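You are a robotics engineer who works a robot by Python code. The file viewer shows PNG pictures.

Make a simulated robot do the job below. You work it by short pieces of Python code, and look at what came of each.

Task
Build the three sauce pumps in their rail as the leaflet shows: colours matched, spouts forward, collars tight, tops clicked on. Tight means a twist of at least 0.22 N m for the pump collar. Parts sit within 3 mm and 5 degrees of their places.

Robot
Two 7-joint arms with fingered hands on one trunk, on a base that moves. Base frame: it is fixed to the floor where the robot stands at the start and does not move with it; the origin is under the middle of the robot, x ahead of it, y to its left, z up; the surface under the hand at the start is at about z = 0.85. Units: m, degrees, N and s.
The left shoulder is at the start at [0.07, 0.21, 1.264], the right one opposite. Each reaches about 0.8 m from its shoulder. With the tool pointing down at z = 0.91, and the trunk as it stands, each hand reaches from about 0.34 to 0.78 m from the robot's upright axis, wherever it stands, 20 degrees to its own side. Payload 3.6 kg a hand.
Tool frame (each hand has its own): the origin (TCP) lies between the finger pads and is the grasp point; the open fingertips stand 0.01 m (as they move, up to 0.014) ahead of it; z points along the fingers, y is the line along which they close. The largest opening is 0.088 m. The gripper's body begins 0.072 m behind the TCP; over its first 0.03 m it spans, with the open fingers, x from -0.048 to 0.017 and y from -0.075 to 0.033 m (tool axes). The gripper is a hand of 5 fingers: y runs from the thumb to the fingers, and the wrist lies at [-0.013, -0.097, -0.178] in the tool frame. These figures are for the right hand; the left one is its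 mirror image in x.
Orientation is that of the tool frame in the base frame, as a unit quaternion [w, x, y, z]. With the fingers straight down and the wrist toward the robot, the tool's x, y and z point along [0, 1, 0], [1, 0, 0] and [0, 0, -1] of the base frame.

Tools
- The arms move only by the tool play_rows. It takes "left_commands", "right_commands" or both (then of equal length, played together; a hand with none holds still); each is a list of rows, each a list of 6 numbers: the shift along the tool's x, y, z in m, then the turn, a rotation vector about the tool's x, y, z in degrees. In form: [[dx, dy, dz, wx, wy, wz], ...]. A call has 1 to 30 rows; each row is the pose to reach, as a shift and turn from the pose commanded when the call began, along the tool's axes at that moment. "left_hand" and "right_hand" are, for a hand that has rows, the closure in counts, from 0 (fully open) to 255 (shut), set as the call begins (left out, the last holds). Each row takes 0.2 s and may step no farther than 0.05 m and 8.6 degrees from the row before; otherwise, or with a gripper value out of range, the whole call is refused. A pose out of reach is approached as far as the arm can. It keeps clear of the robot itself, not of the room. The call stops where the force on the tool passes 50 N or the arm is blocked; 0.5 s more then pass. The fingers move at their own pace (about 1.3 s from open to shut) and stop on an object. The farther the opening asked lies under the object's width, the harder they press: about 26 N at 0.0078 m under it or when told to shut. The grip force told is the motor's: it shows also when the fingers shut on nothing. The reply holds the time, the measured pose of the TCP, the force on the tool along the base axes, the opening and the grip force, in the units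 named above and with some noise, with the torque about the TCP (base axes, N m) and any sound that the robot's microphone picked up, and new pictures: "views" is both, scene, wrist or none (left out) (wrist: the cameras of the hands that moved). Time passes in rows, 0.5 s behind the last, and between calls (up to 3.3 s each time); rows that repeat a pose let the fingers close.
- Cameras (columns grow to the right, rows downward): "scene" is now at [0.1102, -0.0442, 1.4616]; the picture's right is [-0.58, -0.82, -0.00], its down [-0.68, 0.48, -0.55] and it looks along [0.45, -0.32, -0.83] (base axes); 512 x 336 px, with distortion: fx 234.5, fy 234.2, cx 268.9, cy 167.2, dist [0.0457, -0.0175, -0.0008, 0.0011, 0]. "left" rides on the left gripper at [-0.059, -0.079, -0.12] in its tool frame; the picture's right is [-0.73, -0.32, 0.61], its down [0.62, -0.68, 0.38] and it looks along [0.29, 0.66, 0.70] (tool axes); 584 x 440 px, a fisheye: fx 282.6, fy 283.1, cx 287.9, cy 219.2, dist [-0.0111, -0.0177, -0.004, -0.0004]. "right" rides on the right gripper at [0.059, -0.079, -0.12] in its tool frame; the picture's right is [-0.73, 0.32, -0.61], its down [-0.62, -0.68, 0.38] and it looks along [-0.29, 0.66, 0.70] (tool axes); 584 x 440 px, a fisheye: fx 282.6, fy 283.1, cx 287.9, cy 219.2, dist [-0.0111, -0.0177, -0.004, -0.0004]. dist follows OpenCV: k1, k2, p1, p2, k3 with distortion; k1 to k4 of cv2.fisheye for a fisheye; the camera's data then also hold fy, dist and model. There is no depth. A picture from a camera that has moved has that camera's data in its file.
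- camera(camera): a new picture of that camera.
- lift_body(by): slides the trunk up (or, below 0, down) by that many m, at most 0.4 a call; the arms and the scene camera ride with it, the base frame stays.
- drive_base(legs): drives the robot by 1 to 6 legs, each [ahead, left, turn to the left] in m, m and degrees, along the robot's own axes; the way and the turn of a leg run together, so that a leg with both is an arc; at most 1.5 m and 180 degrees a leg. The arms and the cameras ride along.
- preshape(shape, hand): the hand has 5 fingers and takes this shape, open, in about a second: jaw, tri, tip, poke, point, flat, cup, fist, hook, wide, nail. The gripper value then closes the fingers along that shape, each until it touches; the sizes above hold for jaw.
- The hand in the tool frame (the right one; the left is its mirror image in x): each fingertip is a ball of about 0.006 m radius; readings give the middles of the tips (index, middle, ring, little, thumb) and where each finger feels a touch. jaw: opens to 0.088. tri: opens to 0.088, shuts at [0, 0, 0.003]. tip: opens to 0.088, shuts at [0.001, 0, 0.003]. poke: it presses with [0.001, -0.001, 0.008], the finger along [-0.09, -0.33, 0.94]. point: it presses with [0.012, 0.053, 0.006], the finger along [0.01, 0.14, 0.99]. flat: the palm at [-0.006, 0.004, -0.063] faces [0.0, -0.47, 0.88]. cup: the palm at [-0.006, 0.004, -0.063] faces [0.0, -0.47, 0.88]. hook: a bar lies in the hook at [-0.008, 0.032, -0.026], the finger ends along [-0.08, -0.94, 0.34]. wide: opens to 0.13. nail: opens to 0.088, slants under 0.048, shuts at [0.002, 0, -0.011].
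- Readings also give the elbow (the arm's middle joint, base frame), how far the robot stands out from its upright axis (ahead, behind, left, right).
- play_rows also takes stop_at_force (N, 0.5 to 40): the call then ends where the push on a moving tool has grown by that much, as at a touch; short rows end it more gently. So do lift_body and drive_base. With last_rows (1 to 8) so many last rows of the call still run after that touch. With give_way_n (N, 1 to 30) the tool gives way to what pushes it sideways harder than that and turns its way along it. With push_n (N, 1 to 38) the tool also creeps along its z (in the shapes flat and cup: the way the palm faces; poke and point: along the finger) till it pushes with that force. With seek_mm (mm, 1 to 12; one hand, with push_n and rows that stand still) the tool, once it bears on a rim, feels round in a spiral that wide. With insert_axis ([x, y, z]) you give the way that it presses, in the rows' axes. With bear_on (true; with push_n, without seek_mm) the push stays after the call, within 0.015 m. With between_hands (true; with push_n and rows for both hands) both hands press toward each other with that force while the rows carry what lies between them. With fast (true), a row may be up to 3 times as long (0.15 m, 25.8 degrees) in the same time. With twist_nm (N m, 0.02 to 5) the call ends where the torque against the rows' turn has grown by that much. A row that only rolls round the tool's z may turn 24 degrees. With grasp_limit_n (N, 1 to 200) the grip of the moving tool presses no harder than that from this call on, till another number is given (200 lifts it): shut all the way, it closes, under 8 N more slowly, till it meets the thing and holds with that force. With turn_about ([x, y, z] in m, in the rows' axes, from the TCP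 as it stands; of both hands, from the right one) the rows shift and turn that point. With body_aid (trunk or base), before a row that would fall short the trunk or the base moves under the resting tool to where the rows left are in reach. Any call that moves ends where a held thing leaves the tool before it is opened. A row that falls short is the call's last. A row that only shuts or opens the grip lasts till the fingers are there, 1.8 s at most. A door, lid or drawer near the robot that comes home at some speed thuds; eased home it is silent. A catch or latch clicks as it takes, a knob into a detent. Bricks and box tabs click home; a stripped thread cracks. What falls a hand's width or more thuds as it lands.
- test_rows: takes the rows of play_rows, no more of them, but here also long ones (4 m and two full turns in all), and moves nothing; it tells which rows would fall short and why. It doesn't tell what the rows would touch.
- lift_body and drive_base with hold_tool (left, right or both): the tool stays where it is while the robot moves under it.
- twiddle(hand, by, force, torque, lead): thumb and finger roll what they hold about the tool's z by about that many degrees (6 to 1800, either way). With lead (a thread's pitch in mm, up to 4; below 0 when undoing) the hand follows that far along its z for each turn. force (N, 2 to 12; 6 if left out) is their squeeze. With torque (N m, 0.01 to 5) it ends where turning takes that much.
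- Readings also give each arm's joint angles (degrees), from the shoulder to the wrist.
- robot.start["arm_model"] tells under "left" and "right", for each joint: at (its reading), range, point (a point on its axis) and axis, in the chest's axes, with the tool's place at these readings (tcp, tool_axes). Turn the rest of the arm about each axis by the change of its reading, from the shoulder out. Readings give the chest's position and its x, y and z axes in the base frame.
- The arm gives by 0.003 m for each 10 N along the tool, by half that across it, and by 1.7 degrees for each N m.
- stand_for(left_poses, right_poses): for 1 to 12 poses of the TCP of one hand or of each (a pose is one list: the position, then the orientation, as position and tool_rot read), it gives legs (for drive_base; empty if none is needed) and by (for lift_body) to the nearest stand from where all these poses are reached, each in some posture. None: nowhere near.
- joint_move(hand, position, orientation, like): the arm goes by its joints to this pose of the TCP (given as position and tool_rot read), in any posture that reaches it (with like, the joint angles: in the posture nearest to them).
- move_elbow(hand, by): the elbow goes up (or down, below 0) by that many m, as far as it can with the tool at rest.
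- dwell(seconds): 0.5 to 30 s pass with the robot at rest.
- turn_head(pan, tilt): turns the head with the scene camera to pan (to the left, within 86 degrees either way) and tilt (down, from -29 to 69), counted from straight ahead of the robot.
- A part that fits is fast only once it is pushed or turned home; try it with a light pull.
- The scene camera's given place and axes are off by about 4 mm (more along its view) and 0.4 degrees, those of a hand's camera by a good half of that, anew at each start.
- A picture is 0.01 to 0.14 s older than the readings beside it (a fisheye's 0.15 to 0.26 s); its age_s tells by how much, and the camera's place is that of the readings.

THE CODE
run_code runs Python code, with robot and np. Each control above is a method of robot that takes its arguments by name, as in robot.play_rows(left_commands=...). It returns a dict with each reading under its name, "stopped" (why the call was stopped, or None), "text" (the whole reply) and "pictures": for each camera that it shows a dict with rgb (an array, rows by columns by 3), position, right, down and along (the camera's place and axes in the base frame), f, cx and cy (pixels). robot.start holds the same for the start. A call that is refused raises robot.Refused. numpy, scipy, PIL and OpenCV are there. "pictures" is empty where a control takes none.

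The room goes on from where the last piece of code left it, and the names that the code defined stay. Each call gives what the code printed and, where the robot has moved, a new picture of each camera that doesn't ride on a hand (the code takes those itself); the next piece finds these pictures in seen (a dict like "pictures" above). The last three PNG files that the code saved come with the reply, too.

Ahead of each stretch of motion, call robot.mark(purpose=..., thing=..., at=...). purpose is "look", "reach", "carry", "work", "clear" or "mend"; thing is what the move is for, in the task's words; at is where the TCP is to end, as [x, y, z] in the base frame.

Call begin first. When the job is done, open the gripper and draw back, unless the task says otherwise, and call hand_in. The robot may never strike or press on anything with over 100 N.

Request:
begin()

```text
The code runs in /workdir/runs/start0.
t: 0.0
left_position: [0.4035, -0.0789, 1.1577]
left_tool_rot: [0.0, 0.707, 0.707, -0.001]
left_wrist_force: [0.2, 0.8, -1.1]
left_wrist_torque: [0.02, -0.02, 0.01]
left_width: 0.0876
left_finger_force: 0.0
left_shape: jaw
left_fingertips: [[-0.0054, 0.0493, 0.0024], [0.0088, 0.0499, 0.0031], [0.0226, 0.0508, 0.0], [0.0357, 0.0482, -0.0156], [0.0001, -0.0506, 0.0007]]
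left_joint angles: [126.2, 5.1, -105.5, 115.7, 82.3, -76.3, 111.8]
left_elbow: [0.3227, 0.2096, 1.4415]
right_position: [0.2148, -0.6449, 1.0898]
right_tool_rot: [-0.001, 0.707, 0.707, 0.001]
right_wrist_force: [0.5, -0.2, -0.3]
right_wrist_torque: [0.0, -0.01, 0.02]
right_width: 0.0875
right_finger_force: 0.0
right_shape: jaw
right_fingertips: [[0.0054, 0.049, 0.002], [-0.0092, 0.0505, 0.0028], [-0.0227, 0.0501, 0.0004], [-0.0355, 0.0476, -0.0161], [-0.0004, -0.0506, 0.0007]]
right_joint angles: [54.4, 131.2, -84.6, 94.9, -32.8, 42.5, 119.2]
right_elbow: [-0.0757, -0.46, 1.3719]
trunk travel left (down, up): [-0.8, 0.14]
robot x, y, heading: [-0.0009, -0.0007, 0.1]
stands out: [0.468, 0.267, 0.276, 0.712]
chest position: [0.0019, -0.0033, 1.2638]
chest axes: [[1.0, 0.0, -0.0012], [0.0, 1.0, 0.0021], [0.0012, -0.0021, 1.0]]
head pan, tilt: [-35.2, 56.3]
at 0 s; pictures: scene
```

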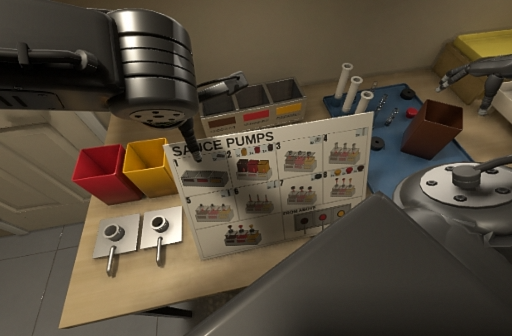

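```python
from PIL import Image
import cv2, json
print(robot.start.keys())
print({k:(v if k!='rgb' else v.shape) for k,v in robot.start['pictures']['scene'].items()})
print(robot.start['arm_model'])
def save(p,name,scale=2,crop=None):
    im=Image.fromarray(p['rgb'] if isinstance(p,dict) else p)
    if crop: im=im.crop(crop)
    im=im.resize((int(im.width*scale),int(im.height*scale)),Image.LANCZOS)
    im.save(name)
s=robot.camera(camera='scene'); print(s['text'])
l=robot.camera(camera='left'); r=robot.camera(camera='right')
print({k:(v if k!='rgb' else v.shape) for k,v in l['pictures']['left'].items()})
save(s['pictures']['scene'],'s.png',3)
save(l['pictures']['left'],'l.png',2)
save(r['pictures']['right'],'r.png',2)
```

```text
dict_keys(['stopped', 'text', 't', 'left_position', 'left_tool_rot', 'left_wrist_force', 'left_wrist_torque', 'left_width', 'left_finger_force', 'left_shape', 'left_fingertips', 'left_joint angles', 'left_elbow', 'right_position', 'right_tool_rot', 'right_wrist_force', 'right_wrist_torque', 'right_width', 'right_finger_force', 'right_shape', 'right_fingertips', 'right_joint angles', 'right_elbow', 'trunk travel left (down, up)', 'robot x, y, heading', 'stands out', 'chest position', 'chest axes', 'head pan, tilt', 'pictures', 'arm_model'])
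{'position': array([ 0.1102, -0.0442,  1.4616]), 'right': array([-0.5757, -0.8176, -0.001 ]), 'down': array([-0.6808,  0.48  , -0.5533]), 'along': array([ 0.4529, -0.3178, -0.833 ]), 'f': 234.5, 'cx': 268.9, 'cy': 167.2, 'fy': 234.2, 'dist': array([ 0.0457, -0.0175, -0.0008,  0.0011,  0.    ]), 'model': 'radial', 'age_s': 0.018, 'rgb': (336, 512, 3)}
{'left': {'at': [126.21, 5.11, -105.52, 115.66, 82.35, -76.28, 111.78], 'range': [[-66.0, 170.0], [-23.0, 147.0], [-147.0, 147.0], [2.0, 144.0], [-164.0, 164.0], [-81.0, 81.0], [-172.0, 172.0]], 'point': [[0.0685, 0.145, -0.0001], [0.0685, 0.213, -0.0002], [0.1424, 0.2213, 0.054], [0.3214, 0.2127, 0.1758], [0.3321, 0.1187, 0.1517], [0.3038, -0.0604, 0.0721], [0.337, -0.0606, 0.0282]], 'axis': [[0.0, -1.0, 0.0021], [-0.5917, 0.0017, 0.8062], [-0.803, -0.0903, -0.5891], [0.5509, 0.2648, -0.7915], [0.1427, 0.9045, 0.402], [-0.7416, 0.3667, -0.5618], [-0.6029, 0.0028, 0.7978]], 'slides': [False, False, False, False, False, False, False], 'tcp': [0.401, -0.0737, -0.1055], 'tool_axes': [[-0.0021, 1.0, -0.0051], [1.0, 0.0021, 0.0014], [0.0014, -0.0051, -1.0]]}, 'right': {'at': [54.44, 131.22, -84.57, 94.88, -32.83, 42.46, 119.24], 'range': [[-66.0, 170.0], [-23.0, 147.0], [-147.0, 147.0], [2.0, 144.0], [-164.0, 164.0], [-81.0, 81.0], [-172.0, 172.0]], 'point': [[0.0685, -0.1397, 0.0005], [0.0685, -0.2076, 0.0007], [0.0191, -0.2768, 0.036], [-0.0767, -0.4572, 0.1081], [-0.0247, -0.5357, 0.0823], [0.1155, -0.6526, 0.0055], [0.1487, -0.6527, -0.0384]], 'axis': [[0.0, -1.0, 0.0021], [-0.5806, -0.0017, -0.8142], [-0.5365, -0.7514, 0.3842], [0.52, 0.0642, 0.8517], [0.7079, -0.5904, -0.3877], [0.6961, 0.4902, 0.5246], [0.603, -0.0027, -0.7977]], 'slides': [False, False, False, False, False, False, False], 'tcp': [0.2127, -0.6406, -0.1722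], 'tool_axes': [[0.0001, 1.0, -0.0033], [1.0, -0.0001, 0.0015], [0.0015, -0.0033, -1.0]]}}
taken
{'position': array([ 0.324 , -0.139 ,  1.2773]), 'right': array([-0.3219, -0.7282, -0.605 ]), 'down': array([-0.6836,  0.6209, -0.3837]), 'along': array([ 0.655 ,  0.2901, -0.6977]), 'f': 282.6, 'cx': 287.9, 'cy': 219.2, 'fy': 283.1, 'dist': array([-0.0111, -0.0177, -0.004 , -0.0004]), 'model': 'fisheye', 'age_s': 0.171, 'rgb': (440, 584, 3)}
at 0 s; pictures: s.png, l.png, r.png
```

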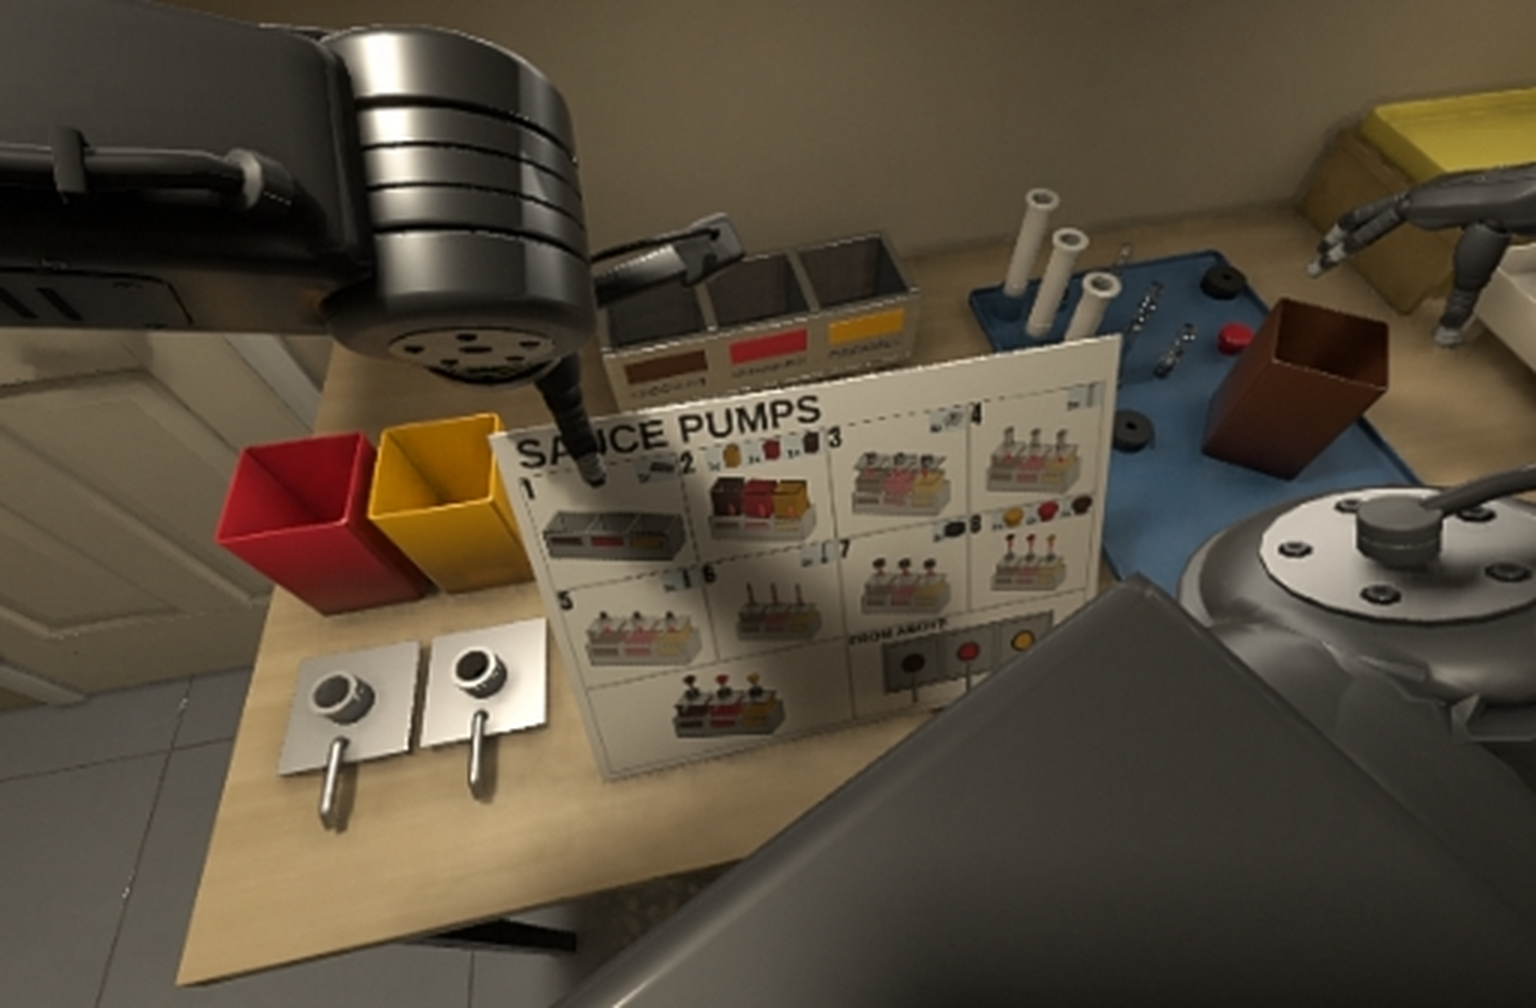

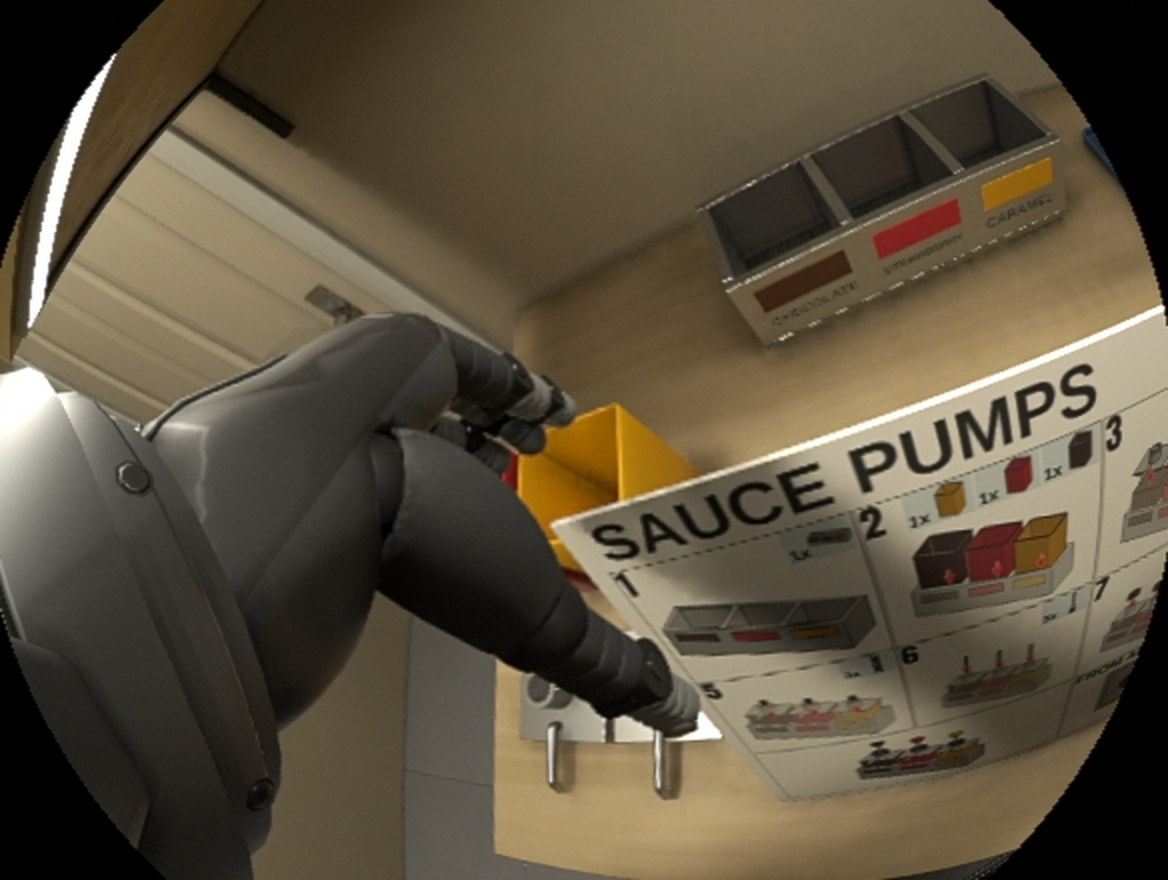

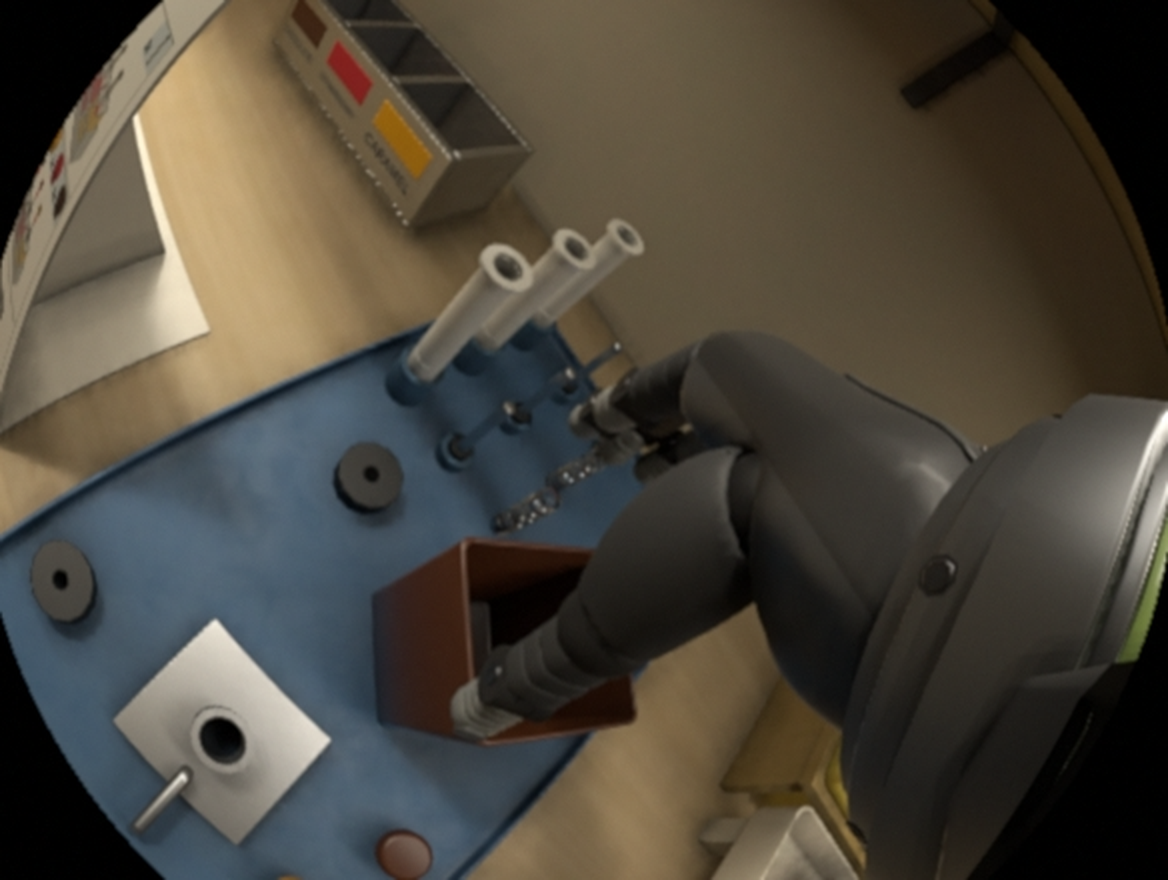

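```python
def avgpic(cam,n=8):
    ps=[robot.camera(camera=cam)['pictures'][cam] for _ in range(n)]
    p=dict(ps[-1]); p['rgb']=np.mean([q['rgb'].astype(np.float32) for q in ps],0).round().astype(np.uint8)
    for k in ['position','right','down','along']:
        p[k]=np.mean([q[k] for q in ps],0)
    return p
def Rcam(p):
    R=np.array([p['right'],p['down'],p['along']]).T
    u,s,vt=np.linalg.svd(R); return u@vt
def Kof(p): return np.array([[p['f'],0,p['cx']],[0,p['fy'],p['cy']],[0,0,1.]])
def ray(p,u,v):
    pt=np.array([[[u,v]]],float)
    if p['model']=='fisheye':
        x=(u-p['cx'])/p['f']; y=(v-p['cy'])/p['fy']; td=np.hypot(x,y); k=p['dist']; t=td
        for _ in range(20):
            f=t*(1+k[0]*t**2+k[1]*t**4+k[2]*t**6+k[3]*t**8)-td
            df=1+3*k[0]*t**2+5*k[1]*t**4+7*k[2]*t**6+9*k[3]*t**8
            t-=f/df
        d=np.array([np.sin(t)*x/max(td,1e-9),np.sin(t)*y/max(td,1e-9),np.cos(t)])
    else:
        q=cv2.undistortPoints(pt,Kof(p),np.array(p['dist']))[0,0]; d=np.array([q[0],q[1],1.])
    d=Rcam(p)@d
    return d/np.linalg.norm(d)
def proj(p,P):
    P=np.atleast_2d(np.array(P,float)); c=(P-p['position'])@Rcam(p)
    k=p['dist']
    if p['model']=='fisheye':
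        r=np.hypot(c[:,0],c[:,1]); t=np.arctan2(r,c[:,2]); td=t*(1+k[0]*t**2+k[1]*t**4+k[2]*t**6+k[3]*t**8)
        s=td/np.maximum(r,1e-9); x=c[:,0]*s; y=c[:,1]*s
    else:
        a=c[:,0]/c[:,2]; b=c[:,1]/c[:,2]; r2=a*a+b*b; rad=1+k[0]*r2+k[1]*r2**2+k[4]*r2**3
        x=a*rad+2*k[2]*a*b+k[3]*(r2+2*a*a); y=b*rad+k[2]*(r2+2*b*b)+2*k[3]*a*b
    return np.stack([p['f']*x+p['cx'],p['fy']*y+p['cy']],1)
def onz(p,u,v,z):
    d=ray(p,u,v); return p['position']+d*(z-p['position'][2])/d[2]
def tri(*obs):
    A=np.zeros((3,3)); b=np.zeros(3); L=[]
    for p,u,v in obs:
        d=ray(p,u,v); M=np.eye(3)-np.outer(d,d); A+=M; b+=M@p['position']; L.append((M,p['position']))
    X=np.linalg.solve(A,b)
    return X,[round(float(np.linalg.norm(M@(X-o)))*1000,1) for M,o in L]
def rectify(p,O,U,V,w,h):
    # O origin, U,V full-span vectors
    a,b=np.meshgrid((np.arange(w)+.5)/w,(np.arange(h)+.5)/h)
    P=np.array(O)+a.reshape(-1,1)*np.array(U)+b.reshape(-1,1)*np.array(V)
    uv=proj(p,P).astype(np.float32).reshape(h,w,2)
    return cv2.remap(p['rgb'],uv[...,0],uv[...,1],cv2.INTER_CUBIC)
S0=avgpic('scene',12); L0=avgpic('left',12); R0=avgpic('right',12)
def up(u,s): return (u+.5)/s-.5
TL,e=tri((S0,up(490,3),up(436,3)),(L0,up(552,2),up(524,2))); print(TL,e)
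BL=onz(S0,up(605,3),up(780,3),0.85); print(BL, tri((S0,up(605,3),up(780,3)),(L0,up(783,2),up(800,2))))
save(S0,'s.png',6,(155,105,385,270))
save(L0,'l.png',4.5,(270,140,584,410))
```

```text
[ 0.45504549 -0.0431198   1.11139053] [2.1, 2.1]
[0.3146876 0.0164037 0.85     ] (array([0.31264111, 0.01405648, 0.85081925]), [2.8, 2.8])
at 0 s; pictures: s.png, l.png
```

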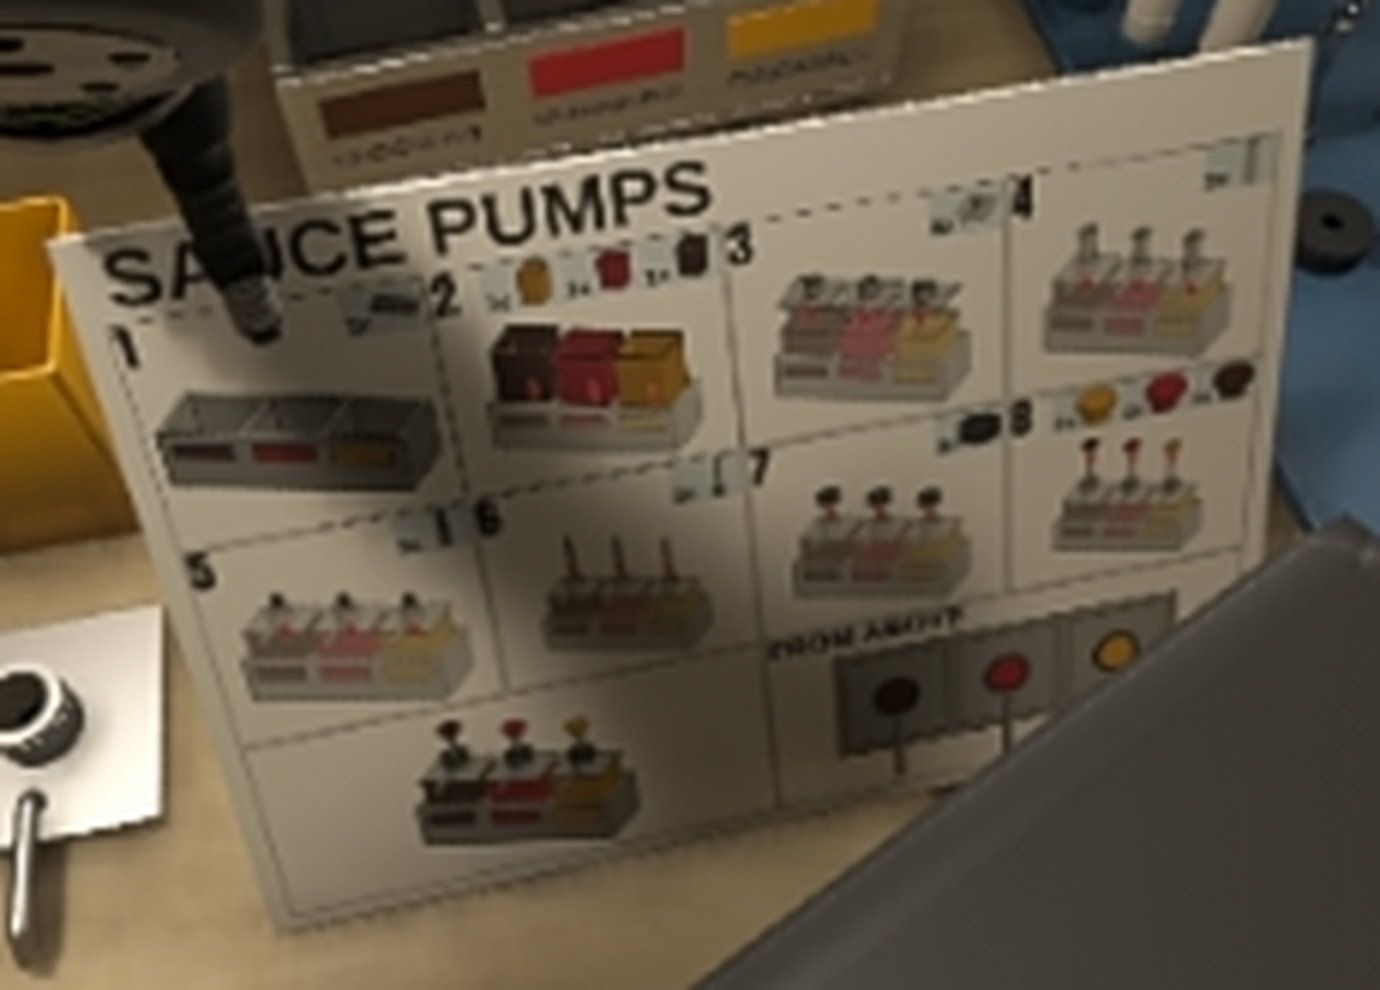

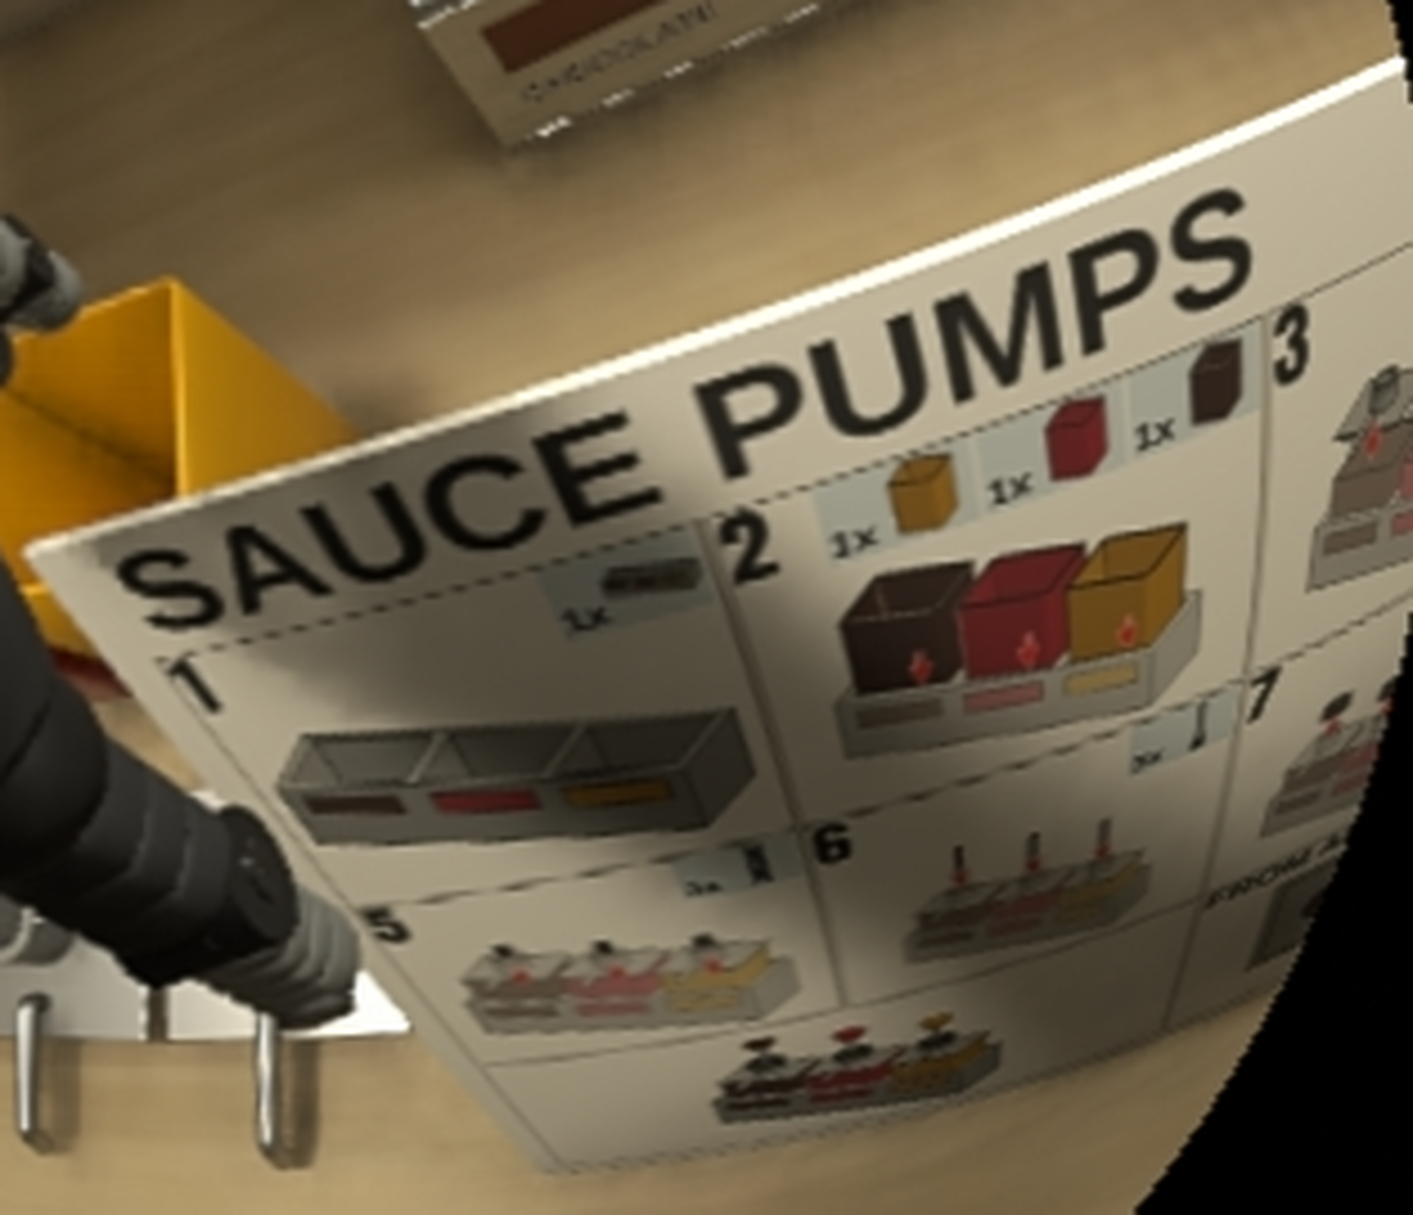

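```python
np.set_printoptions(precision=4,suppress=True)
def grid(p,name,crop,scale,step=10,pts=None):
    from PIL import ImageDraw
    im=Image.fromarray(p['rgb']).crop(crop); im=im.resize((int(im.width*scale),int(im.height*scale)),Image.BICUBIC)
    d=ImageDraw.Draw(im)
    if step:
        for u in range((crop[0]//step+1)*step,crop[2],step):
            x=(u-crop[0]+.5)*scale; d.line([(x,0),(x,8)],fill=(0,255,0)); d.text((x+2,8),str(u),fill=(0,255,0))
            for v in range((crop[1]//step+1)*step,crop[3],step):
                y=(v-crop[1]+.5)*scale; d.point([(x,y),(x+1,y),(x,y+1),(x+1,y+1)],fill=(0,255,0))
        for v in range((crop[1]//step+1)*step,crop[3],step):
            y=(v-crop[1]+.5)*scale; d.line([(0,y),(8,y)],fill=(0,255,0)); d.text((10,y-5),str(v),fill=(0,255,0))
    if pts is not None:
        for u,v in proj(p,pts):
            x=(u-crop[0]+.5)*scale; y=(v-crop[1]+.5)*scale; d.ellipse([x-1.5,y-1.5,x+1.5,y+1.5],fill=(0,255,255))
    im.save(name)
def S(u,v): return (S0,up(u,3),up(v,3))
def L(u,v): return (L0,up(u,2),up(v,2))
def R(u,v): return (R0,up(u,2),up(v,2))
print('rail front right top',tri(S(917,291),L(1058,138),R(456,155)))
print('rail back right top',tri(S(886,231),L(986,76),R(532,150)))
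print('rail front left top',tri(S(602,352),L(725,290)))
print('rail front right bot',tri(S(913,358),L(1064,215),R(409,227)))
print('rail FL bot',onz(*L(765,345),0.85), 'BL top',onz(*L(697,210),0.95))
for a,b in [((1042,199),(626,237)),((1071,240),(572,249)),((1102,285),(507,268))]: print('cyl',tri(S(*a),R(*b)))
print('collar',tri(S(1131,427),R(371,473)))
print('leaf TR',onz(*S(1120,337),1.111))
for n,q in dict(tableFL=(178,985),tableF=(740,858),tableBack=(1290,207),trayBL=(970,290),trayBR=(1217,252),lid1=(345,720),lid2=(485,685),redtop=(1235,340),col=(1222,282),rjar=(325,612),rjar2=(430,595),yjar=(445,592),bjar=(1288,477),bjar2=(1202,452)).items(): print(n,onz(*S(*q),0.85))
for n,q in dict(col2=(61,580),lid=(222,735),browntop=(404,853),ytop=(290,885),standback=(209,331),standb2=(137,120),trayL=(0,540),trayR=(455,878)).items(): print(n,onz(*R(*q),0.86))
print('wall corner',onz(*L(520,310),0.85))
print('brown jar top',tri(S(1280,300),R(467,541)))
```

```text
rail front right top (array([ 0.5369, -0.4897,  0.9532]), [4.4, 1.8, 4.3])
rail back right top (array([ 0.6396, -0.5258,  0.9511]), [4.3, 2.3, 6.5])
rail front left top (array([ 0.6448, -0.173 ,  0.9586]), [2.9, 2.9])
rail front right bot (array([ 0.5326, -0.4918,  0.8601]), [1.7, 1.3, 2.1])
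rail FL bot [ 0.6591 -0.1764  0.85  ] BL top [ 0.7537 -0.2118  0.95  ]
cyl (array([ 0.5253, -0.6378,  1.0082]), [4.5, 4.5])
cyl (array([ 0.4583, -0.6108,  1.0091]), [4.7, 4.7])
cyl (array([ 0.3952, -0.5871,  1.0086]), [3.4, 3.4])
collar (array([ 0.3086, -0.6039,  0.8755]), [0.9, 0.9])
leaf TR [ 0.2888 -0.4364  1.111 ]
tableFL [0.3643 0.3207 0.85  ]
tableF [ 0.202  -0.0437  0.85  ]
tableBack [ 0.4603 -1.115   0.85  ]
trayBL [ 0.5921 -0.6394  0.85  ]
trayBR [ 0.4566 -0.9541  0.85  ]
lid1 [0.4879 0.1744 0.85  ]
lid2 [0.4486 0.0671 0.85  ]
redtop [ 0.3384 -0.8344  0.85  ]
col [ 0.4144 -0.9095  0.85  ]
rjar [0.6018 0.1614 0.85  ]
rjar2 [0.5633 0.077  0.85  ]
yjar [0.5583 0.0645 0.85  ]
bjar [ 0.1789 -0.7072  0.85  ]
bjar2 [ 0.2511 -0.6629  0.85  ]
col2 [ 0.122  -0.4835  0.86  ]
lid [ 0.1139 -0.6131  0.86  ]
browntop [ 0.1022 -0.745   0.86  ]
ytop [ 0.0459 -0.688   0.86  ]
standback [ 0.3163 -0.4498  0.86  ]
standb2 [ 0.4102 -0.2155  0.86  ]
trayL [ 0.1061 -0.4323  0.86  ]
trayR [ 0.0984 -0.7855  0.86  ]
wall corner [0.9857 0.0327 0.85  ]
brown jar top (array([ 0.2509, -0.6409,  1.0403]), [23.7, 23.7])
at 0 s; pictures: none, as the robot has not moved
```

```python
th=np.radians(-23); eD=np.array([np.cos(th),np.sin(th),0]); eS=np.array([-np.sin(th),np.cos(th),0]); eZ=np.array([0,0,1.])
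def T(P): P=np.array(P); return np.array([P@eD,P@eS,P[2]])
def B(d,s,z): return d*eD+s*eS+z*eZ
def onplane(p,u,v,n,c):
    d=ray(p,u,v); return p['position']+d*(c-p['position']@n)/(d@n)
print('wall base', [T(onz(*L(*q),0.85)) for q in [(520,310),(690,222),(1055,85)]], T(onz(*S(930,255),0.85)), T(onz(*R(520,195),0.85)))
for q in [(292,130),(210,85),(260,5),(130,180),(50,300)]:
    print('L',q,T(onplane(*L(*q),eD,0.87)), T(ray(*L(*q))))
for q in [(905,95),(1005,40),(1100,170),(1160,350),(1080,390)]:
    print('R',q,T(onplane(*R(*q),eD,0.87)), T(ray(*R(*q))))
print(T(L0['position']),T(R0['position']),T(S0['position']))
def topview(p,z,d0,d1,s0,s1,res=0.001):
    return rectify(p,B(d1,s1,z),-(s1-s0)*eS,-(d1-d0)*eD,int((s1-s0)/res),int((d1-d0)/res))
Image.fromarray(topview(S0,0.85,0.1,0.95,-1.0,0.5)).save('top.png')
Image.fromarray(topview(R0,0.86,0.2,0.9,-0.85,-0.25,0.0007)).save('topr.png')
save(R0,'r.png',7,(185,95,345,285))
```

```text
wall base [array([0.8946, 0.4153, 0.85  ]), array([0.8908, 0.143 , 0.85  ]), array([ 0.8816, -0.3938,  0.85  ])] [ 0.8735 -0.3281  0.85  ] [ 0.8663 -0.2167  0.85  ]
L (292, 130) [0.87   0.3849 1.2533] [ 0.8008  0.5977 -0.0371]
L (210, 85) [0.87   0.3968 1.369 ] [0.7848 0.6039 0.1391]
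L (260, 5) [0.87   0.2848 1.3757] [0.8633 0.4774 0.1641]
L (130, 180) [0.87   0.5891 1.4076] [0.6502 0.7419 0.1638]
L (50, 300) [0.87   0.9673 1.4936] [0.4623 0.8654 0.1932]
R (905, 95) [ 0.87   -0.3973  1.2465] [0.9829 0.1695 0.0722]
R (1005, 40) [ 0.87   -0.4042  1.372 ] [0.9426 0.15   0.2984]
R (1100, 170) [ 0.87   -0.5368  1.38  ] [ 0.9451 -0.0923  0.3136]
R (1160, 350) [ 0.87   -0.7     1.3631] [ 0.8906 -0.3685  0.2664]
R (1080, 390) [ 0.87   -0.6927  1.2568] [ 0.9251 -0.3697  0.0864]
[ 0.3526 -0.0014  1.2773] [ 0.3537 -0.4864  1.2086] [0.1187 0.0024 1.4616]
at 0 s; pictures: top.png, topr.png, r.png
```

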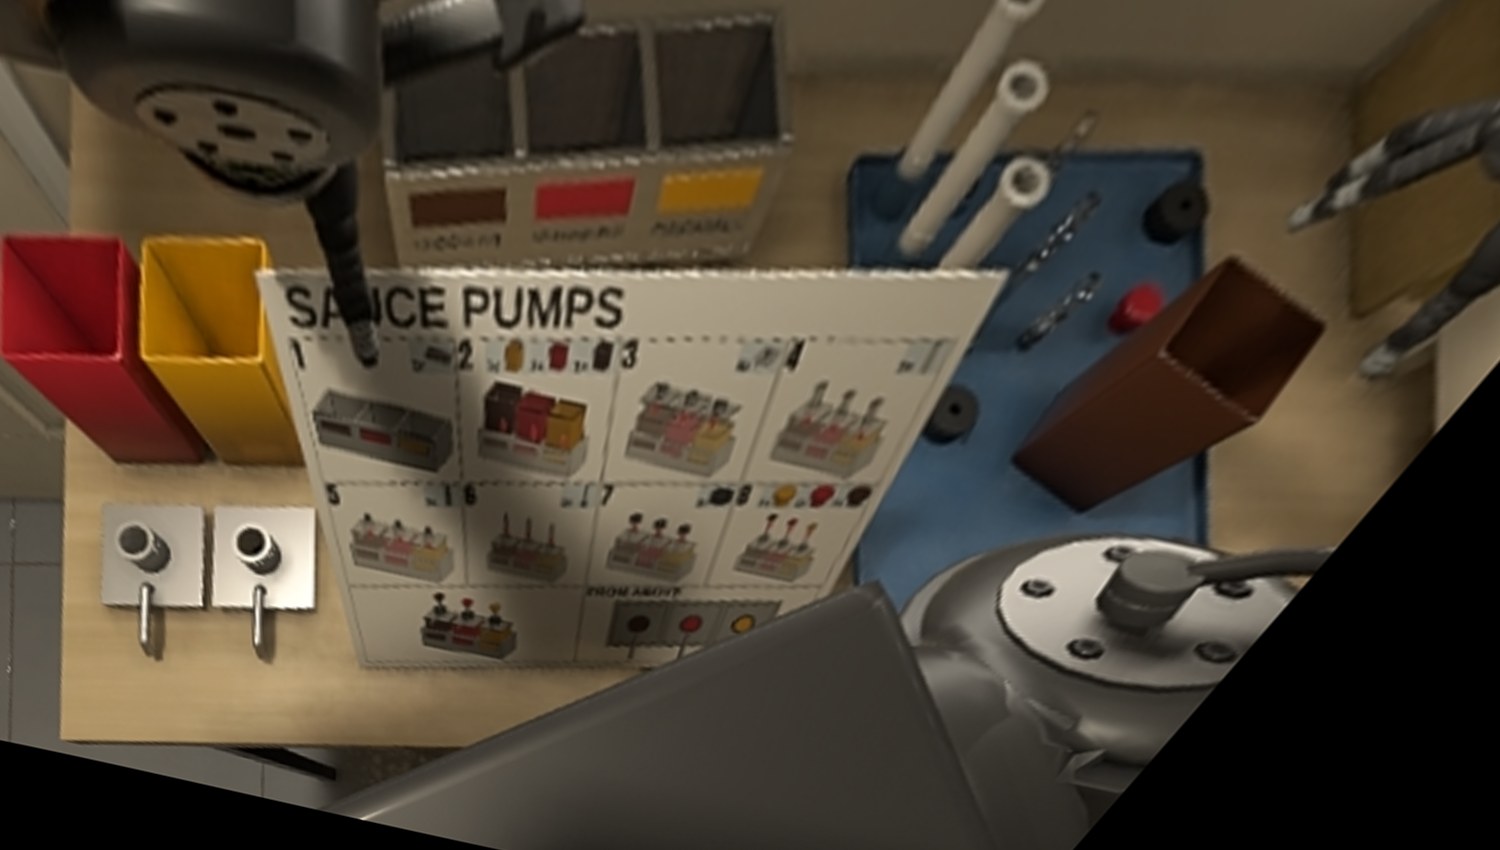

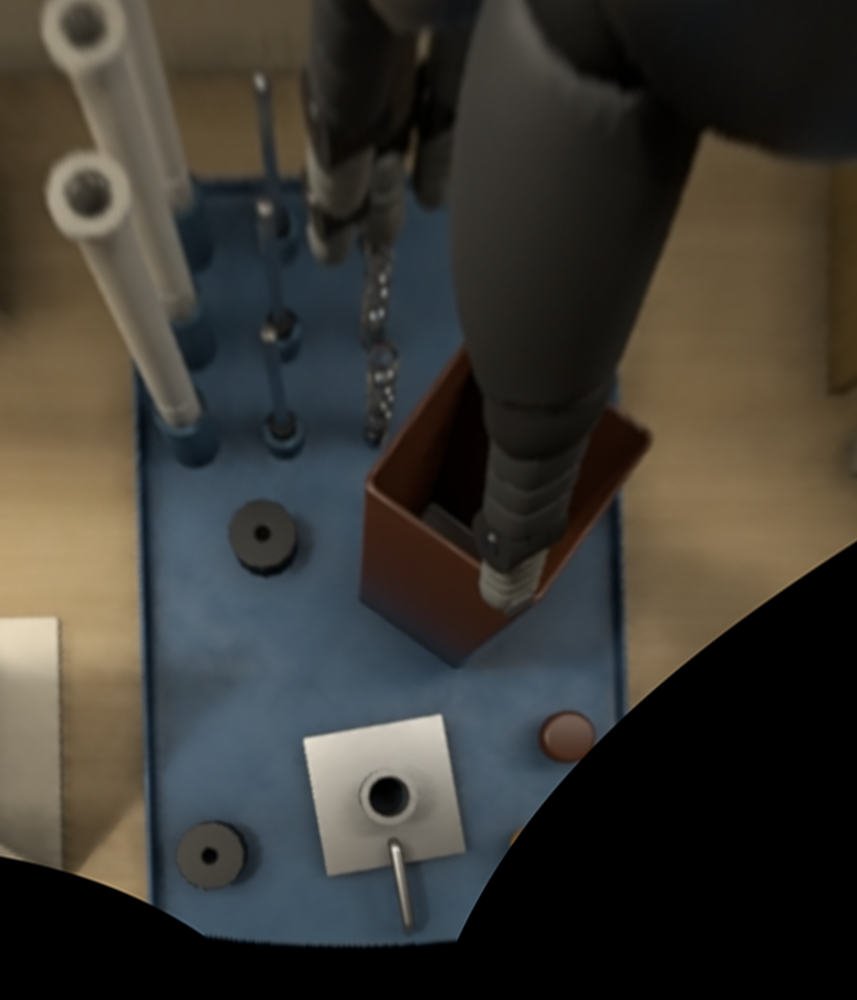

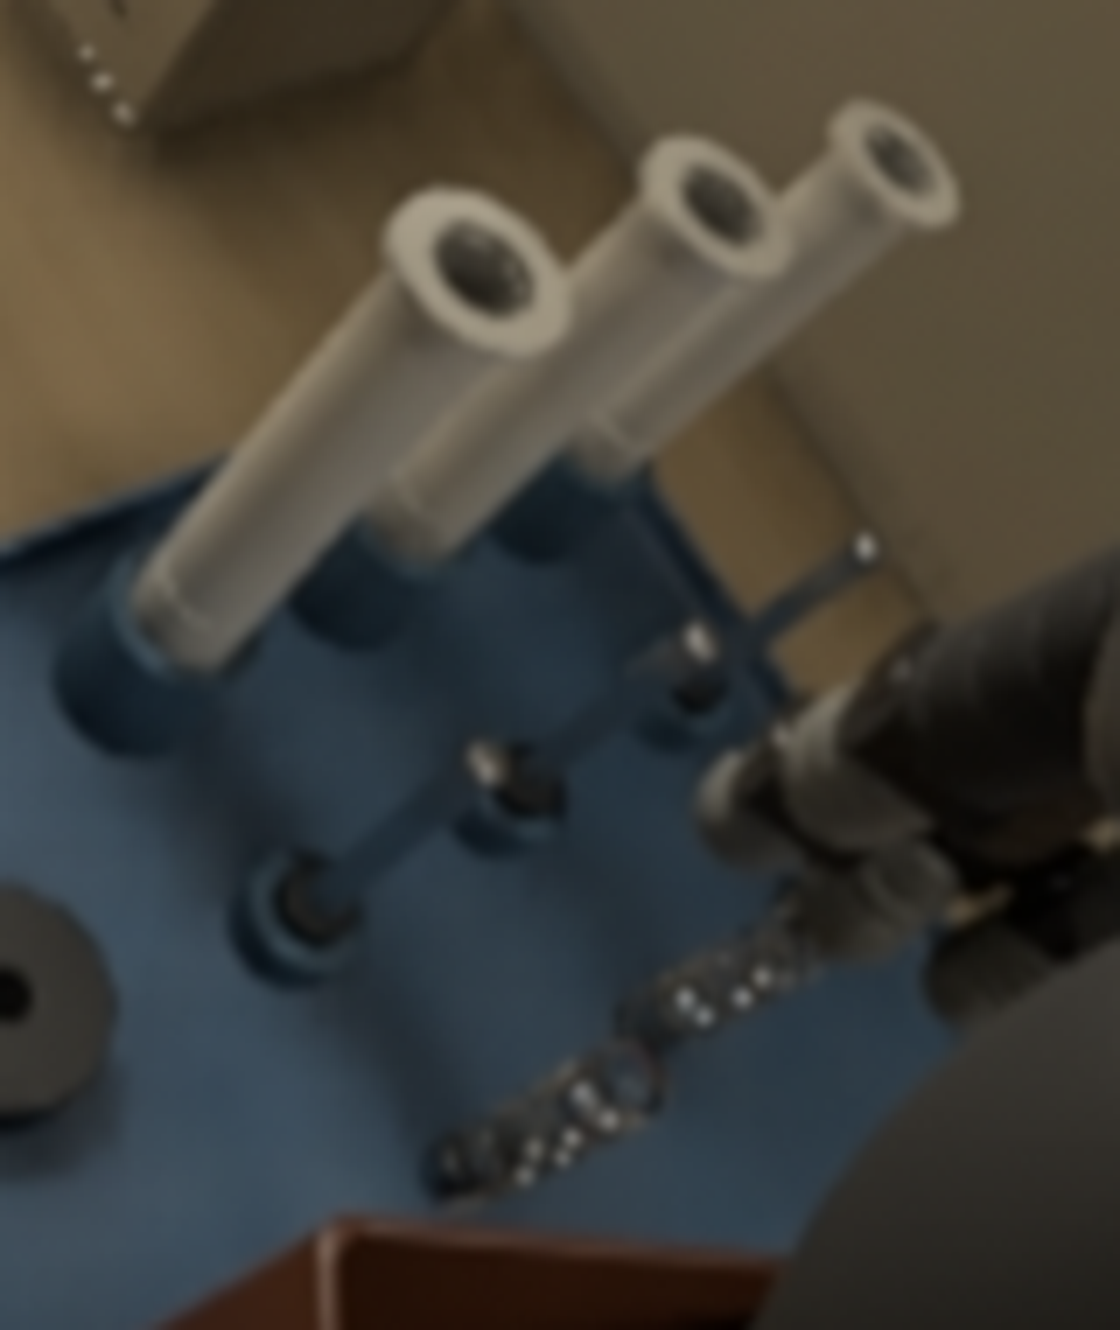

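```python
for q in [(110,60),(35,325),(70,160),(5,250),(10,350)]:
    print('L',q,T(onz(*L(*q),1.37)))
for q in [(965,2),(1060,90),(1130,200),(1166,300),(1000,15)]:
    print('R',q,T(onz(*R(*q),1.37)))
robot.mark(purpose='look',thing='rail and the shelf over it',at=list(robot.start['left_position']))
r=robot.turn_head(pan=-42,tilt=32); print(r['text'])
S1=avgpic('scene',10); save(S1,'s.png',3)
```

```text
L (110, 60) [0.5505 0.1679 1.37  ]
L (35, 325) [0.5466 0.4068 1.37  ]
L (70, 160) [0.5488 0.2338 1.37  ]
L (5, 250) [0.4872 0.2347 1.37  ]
L (10, 350) [0.5012 0.3624 1.37  ]
R (965, 2) [ 0.885  -0.3545  1.37  ]
R (1060, 90) [ 0.8125 -0.4662  1.37  ]
R (1130, 200) [ 0.7948 -0.5593  1.37  ]
R (1166, 300) [ 0.8086 -0.6424  1.37  ]
R (1000, 15) [ 0.8172 -0.3942  1.37  ]
t: 1.3
left_position: [0.403, -0.079, 1.1581]
left_tool_rot: [-0.001, 0.707, 0.707, -0.001]
left_wrist_force: [0.8, 0.3, 0.3]
left_wrist_torque: [-0.01, 0.0, 0.02]
left_width: 0.0876
left_finger_force: 0.0
left_shape: jaw
left_fingertips: [[-0.0054, 0.0493, 0.0024], [0.0088, 0.0499, 0.0031], [0.0226, 0.0508, 0.0], [0.0357, 0.0482, -0.0156], [0.0001, -0.0506, 0.0007]]
left_joint angles: [126.2, 5.1, -105.4, 115.6, 82.5, -76.4, 111.7]
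left_elbow: [0.3227, 0.2096, 1.4415]
right_position: [0.2155, -0.6448, 1.089]
right_tool_rot: [-0.001, 0.707, 0.707, 0.0]
right_wrist_force: [-0.1, -0.7, 0.3]
right_wrist_torque: [0.06, 0.02, -0.01]
right_width: 0.0875
right_finger_force: 0.0
right_shape: jaw
right_fingertips: [[0.0054, 0.049, 0.002], [-0.0092, 0.0505, 0.0028], [-0.0227, 0.0501, 0.0004], [-0.0355, 0.0476, -0.0161], [-0.0004, -0.0506, 0.0007]]
right_joint angles: [54.4, 131.2, -84.6, 94.8, -32.8, 42.6, 119.2]
right_elbow: [-0.0757, -0.46, 1.3719]
trunk travel left (down, up): [-0.8, 0.14]
robot x, y, heading: [-0.0009, -0.0007, 0.1]
stands out: [0.467, 0.267, 0.276, 0.712]
chest position: [0.0019, -0.0033, 1.2638]
chest axes: [[1.0, 0.0, -0.0012], [0.0, 1.0, 0.0021], [0.0012, -0.0021, 1.0]]
head pan, tilt: [-41.9, 32.0]
at 1 s; pictures: scene, s.png
```

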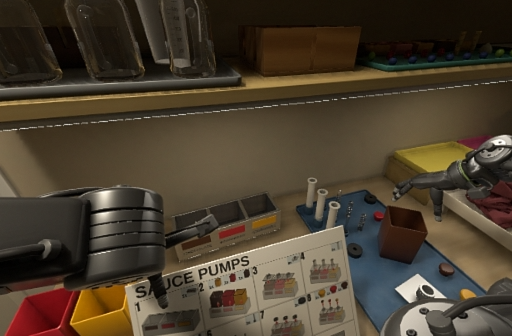

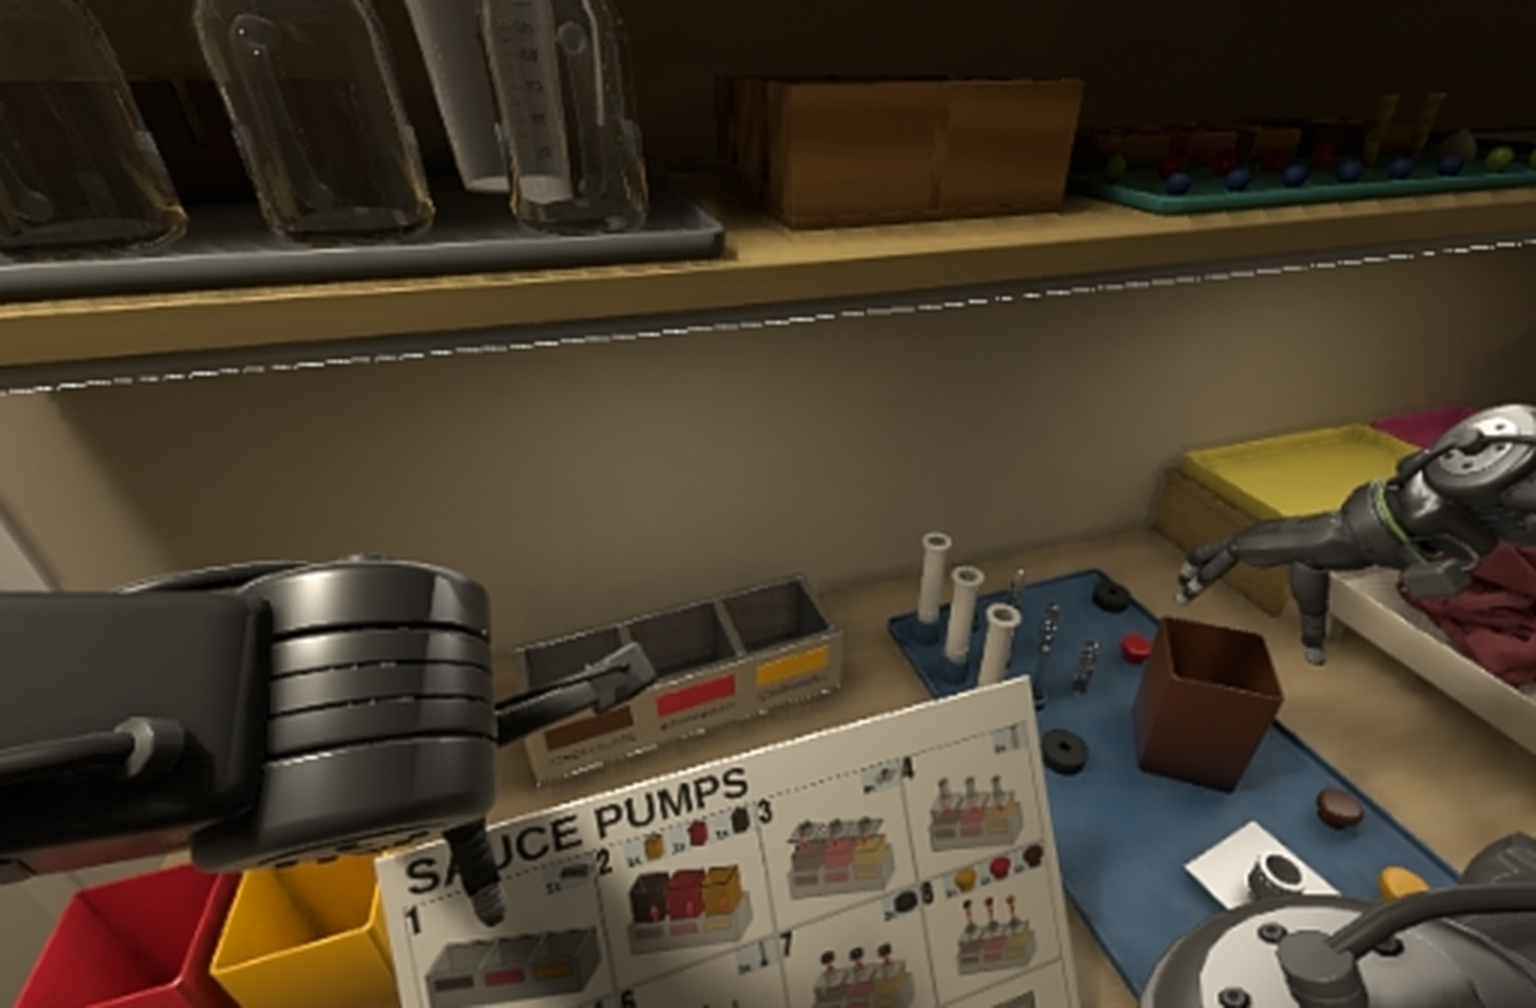

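```python
def S1p(u,v): return (S1,up(u,3),up(v,3))
def slope(p,u,v):
    d=T(ray(p,u,v)); return d[2]/d[0]
print(T(S1['position']))
for n,qs in dict(strip=[(20,392),(400,358),(800,320),(1200,278),(1500,246)],botedge=[(20,365),(400,334),(800,297),(1200,258),(1500,230)],topedge=[(20,320),(400,291),(800,258),(1200,222),(1500,198)]).items():
    print(n,[round(slope(*S1p(*q)),4) for q in qs])
print('L strip',[round(slope(*L(*q)),4) for q in [(108,62),(70,160),(45,240),(35,320)]])
def inter(m1,m2):
    a=T(S1['position']); b=T(L0['position'])
    d=(b[2]-a[2]+m1*a[0]-m2*b[0])/(m1-m2); return d,a[2]+m1*(d-a[0])
m1=np.mean([slope(*S1p(*q)) for q in [(20,392),(400,358),(800,320)]]); m2=np.mean([slope(*L(*q)) for q in [(108,62),(70,160),(45,240)]])
print(inter(m1,m2))
save(L0,'l.png',5,(0,0,170,230))
save(S1,'s.png',6,(285,125,512,320))
```

```text
[ 0.1346 -0.0121  1.4965]
strip [np.float64(-0.3259), np.float64(-0.3298), np.float64(-0.3337), np.float64(-0.3402), np.float64(-0.3476)]
botedge [np.float64(-0.2957), np.float64(-0.2991), np.float64(-0.2991), np.float64(-0.3046), np.float64(-0.3146)]
topedge [np.float64(-0.2474), np.float64(-0.2464), np.float64(-0.2434), np.float64(-0.2438), np.float64(-0.2516)]
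L strip [np.float64(0.4716), np.float64(0.4724), np.float64(0.4915), np.float64(0.4806)]
(np.float64(0.5348223910161184), np.float64(1.3645107403348071))
at 1 s; pictures: l.png, s.png
```

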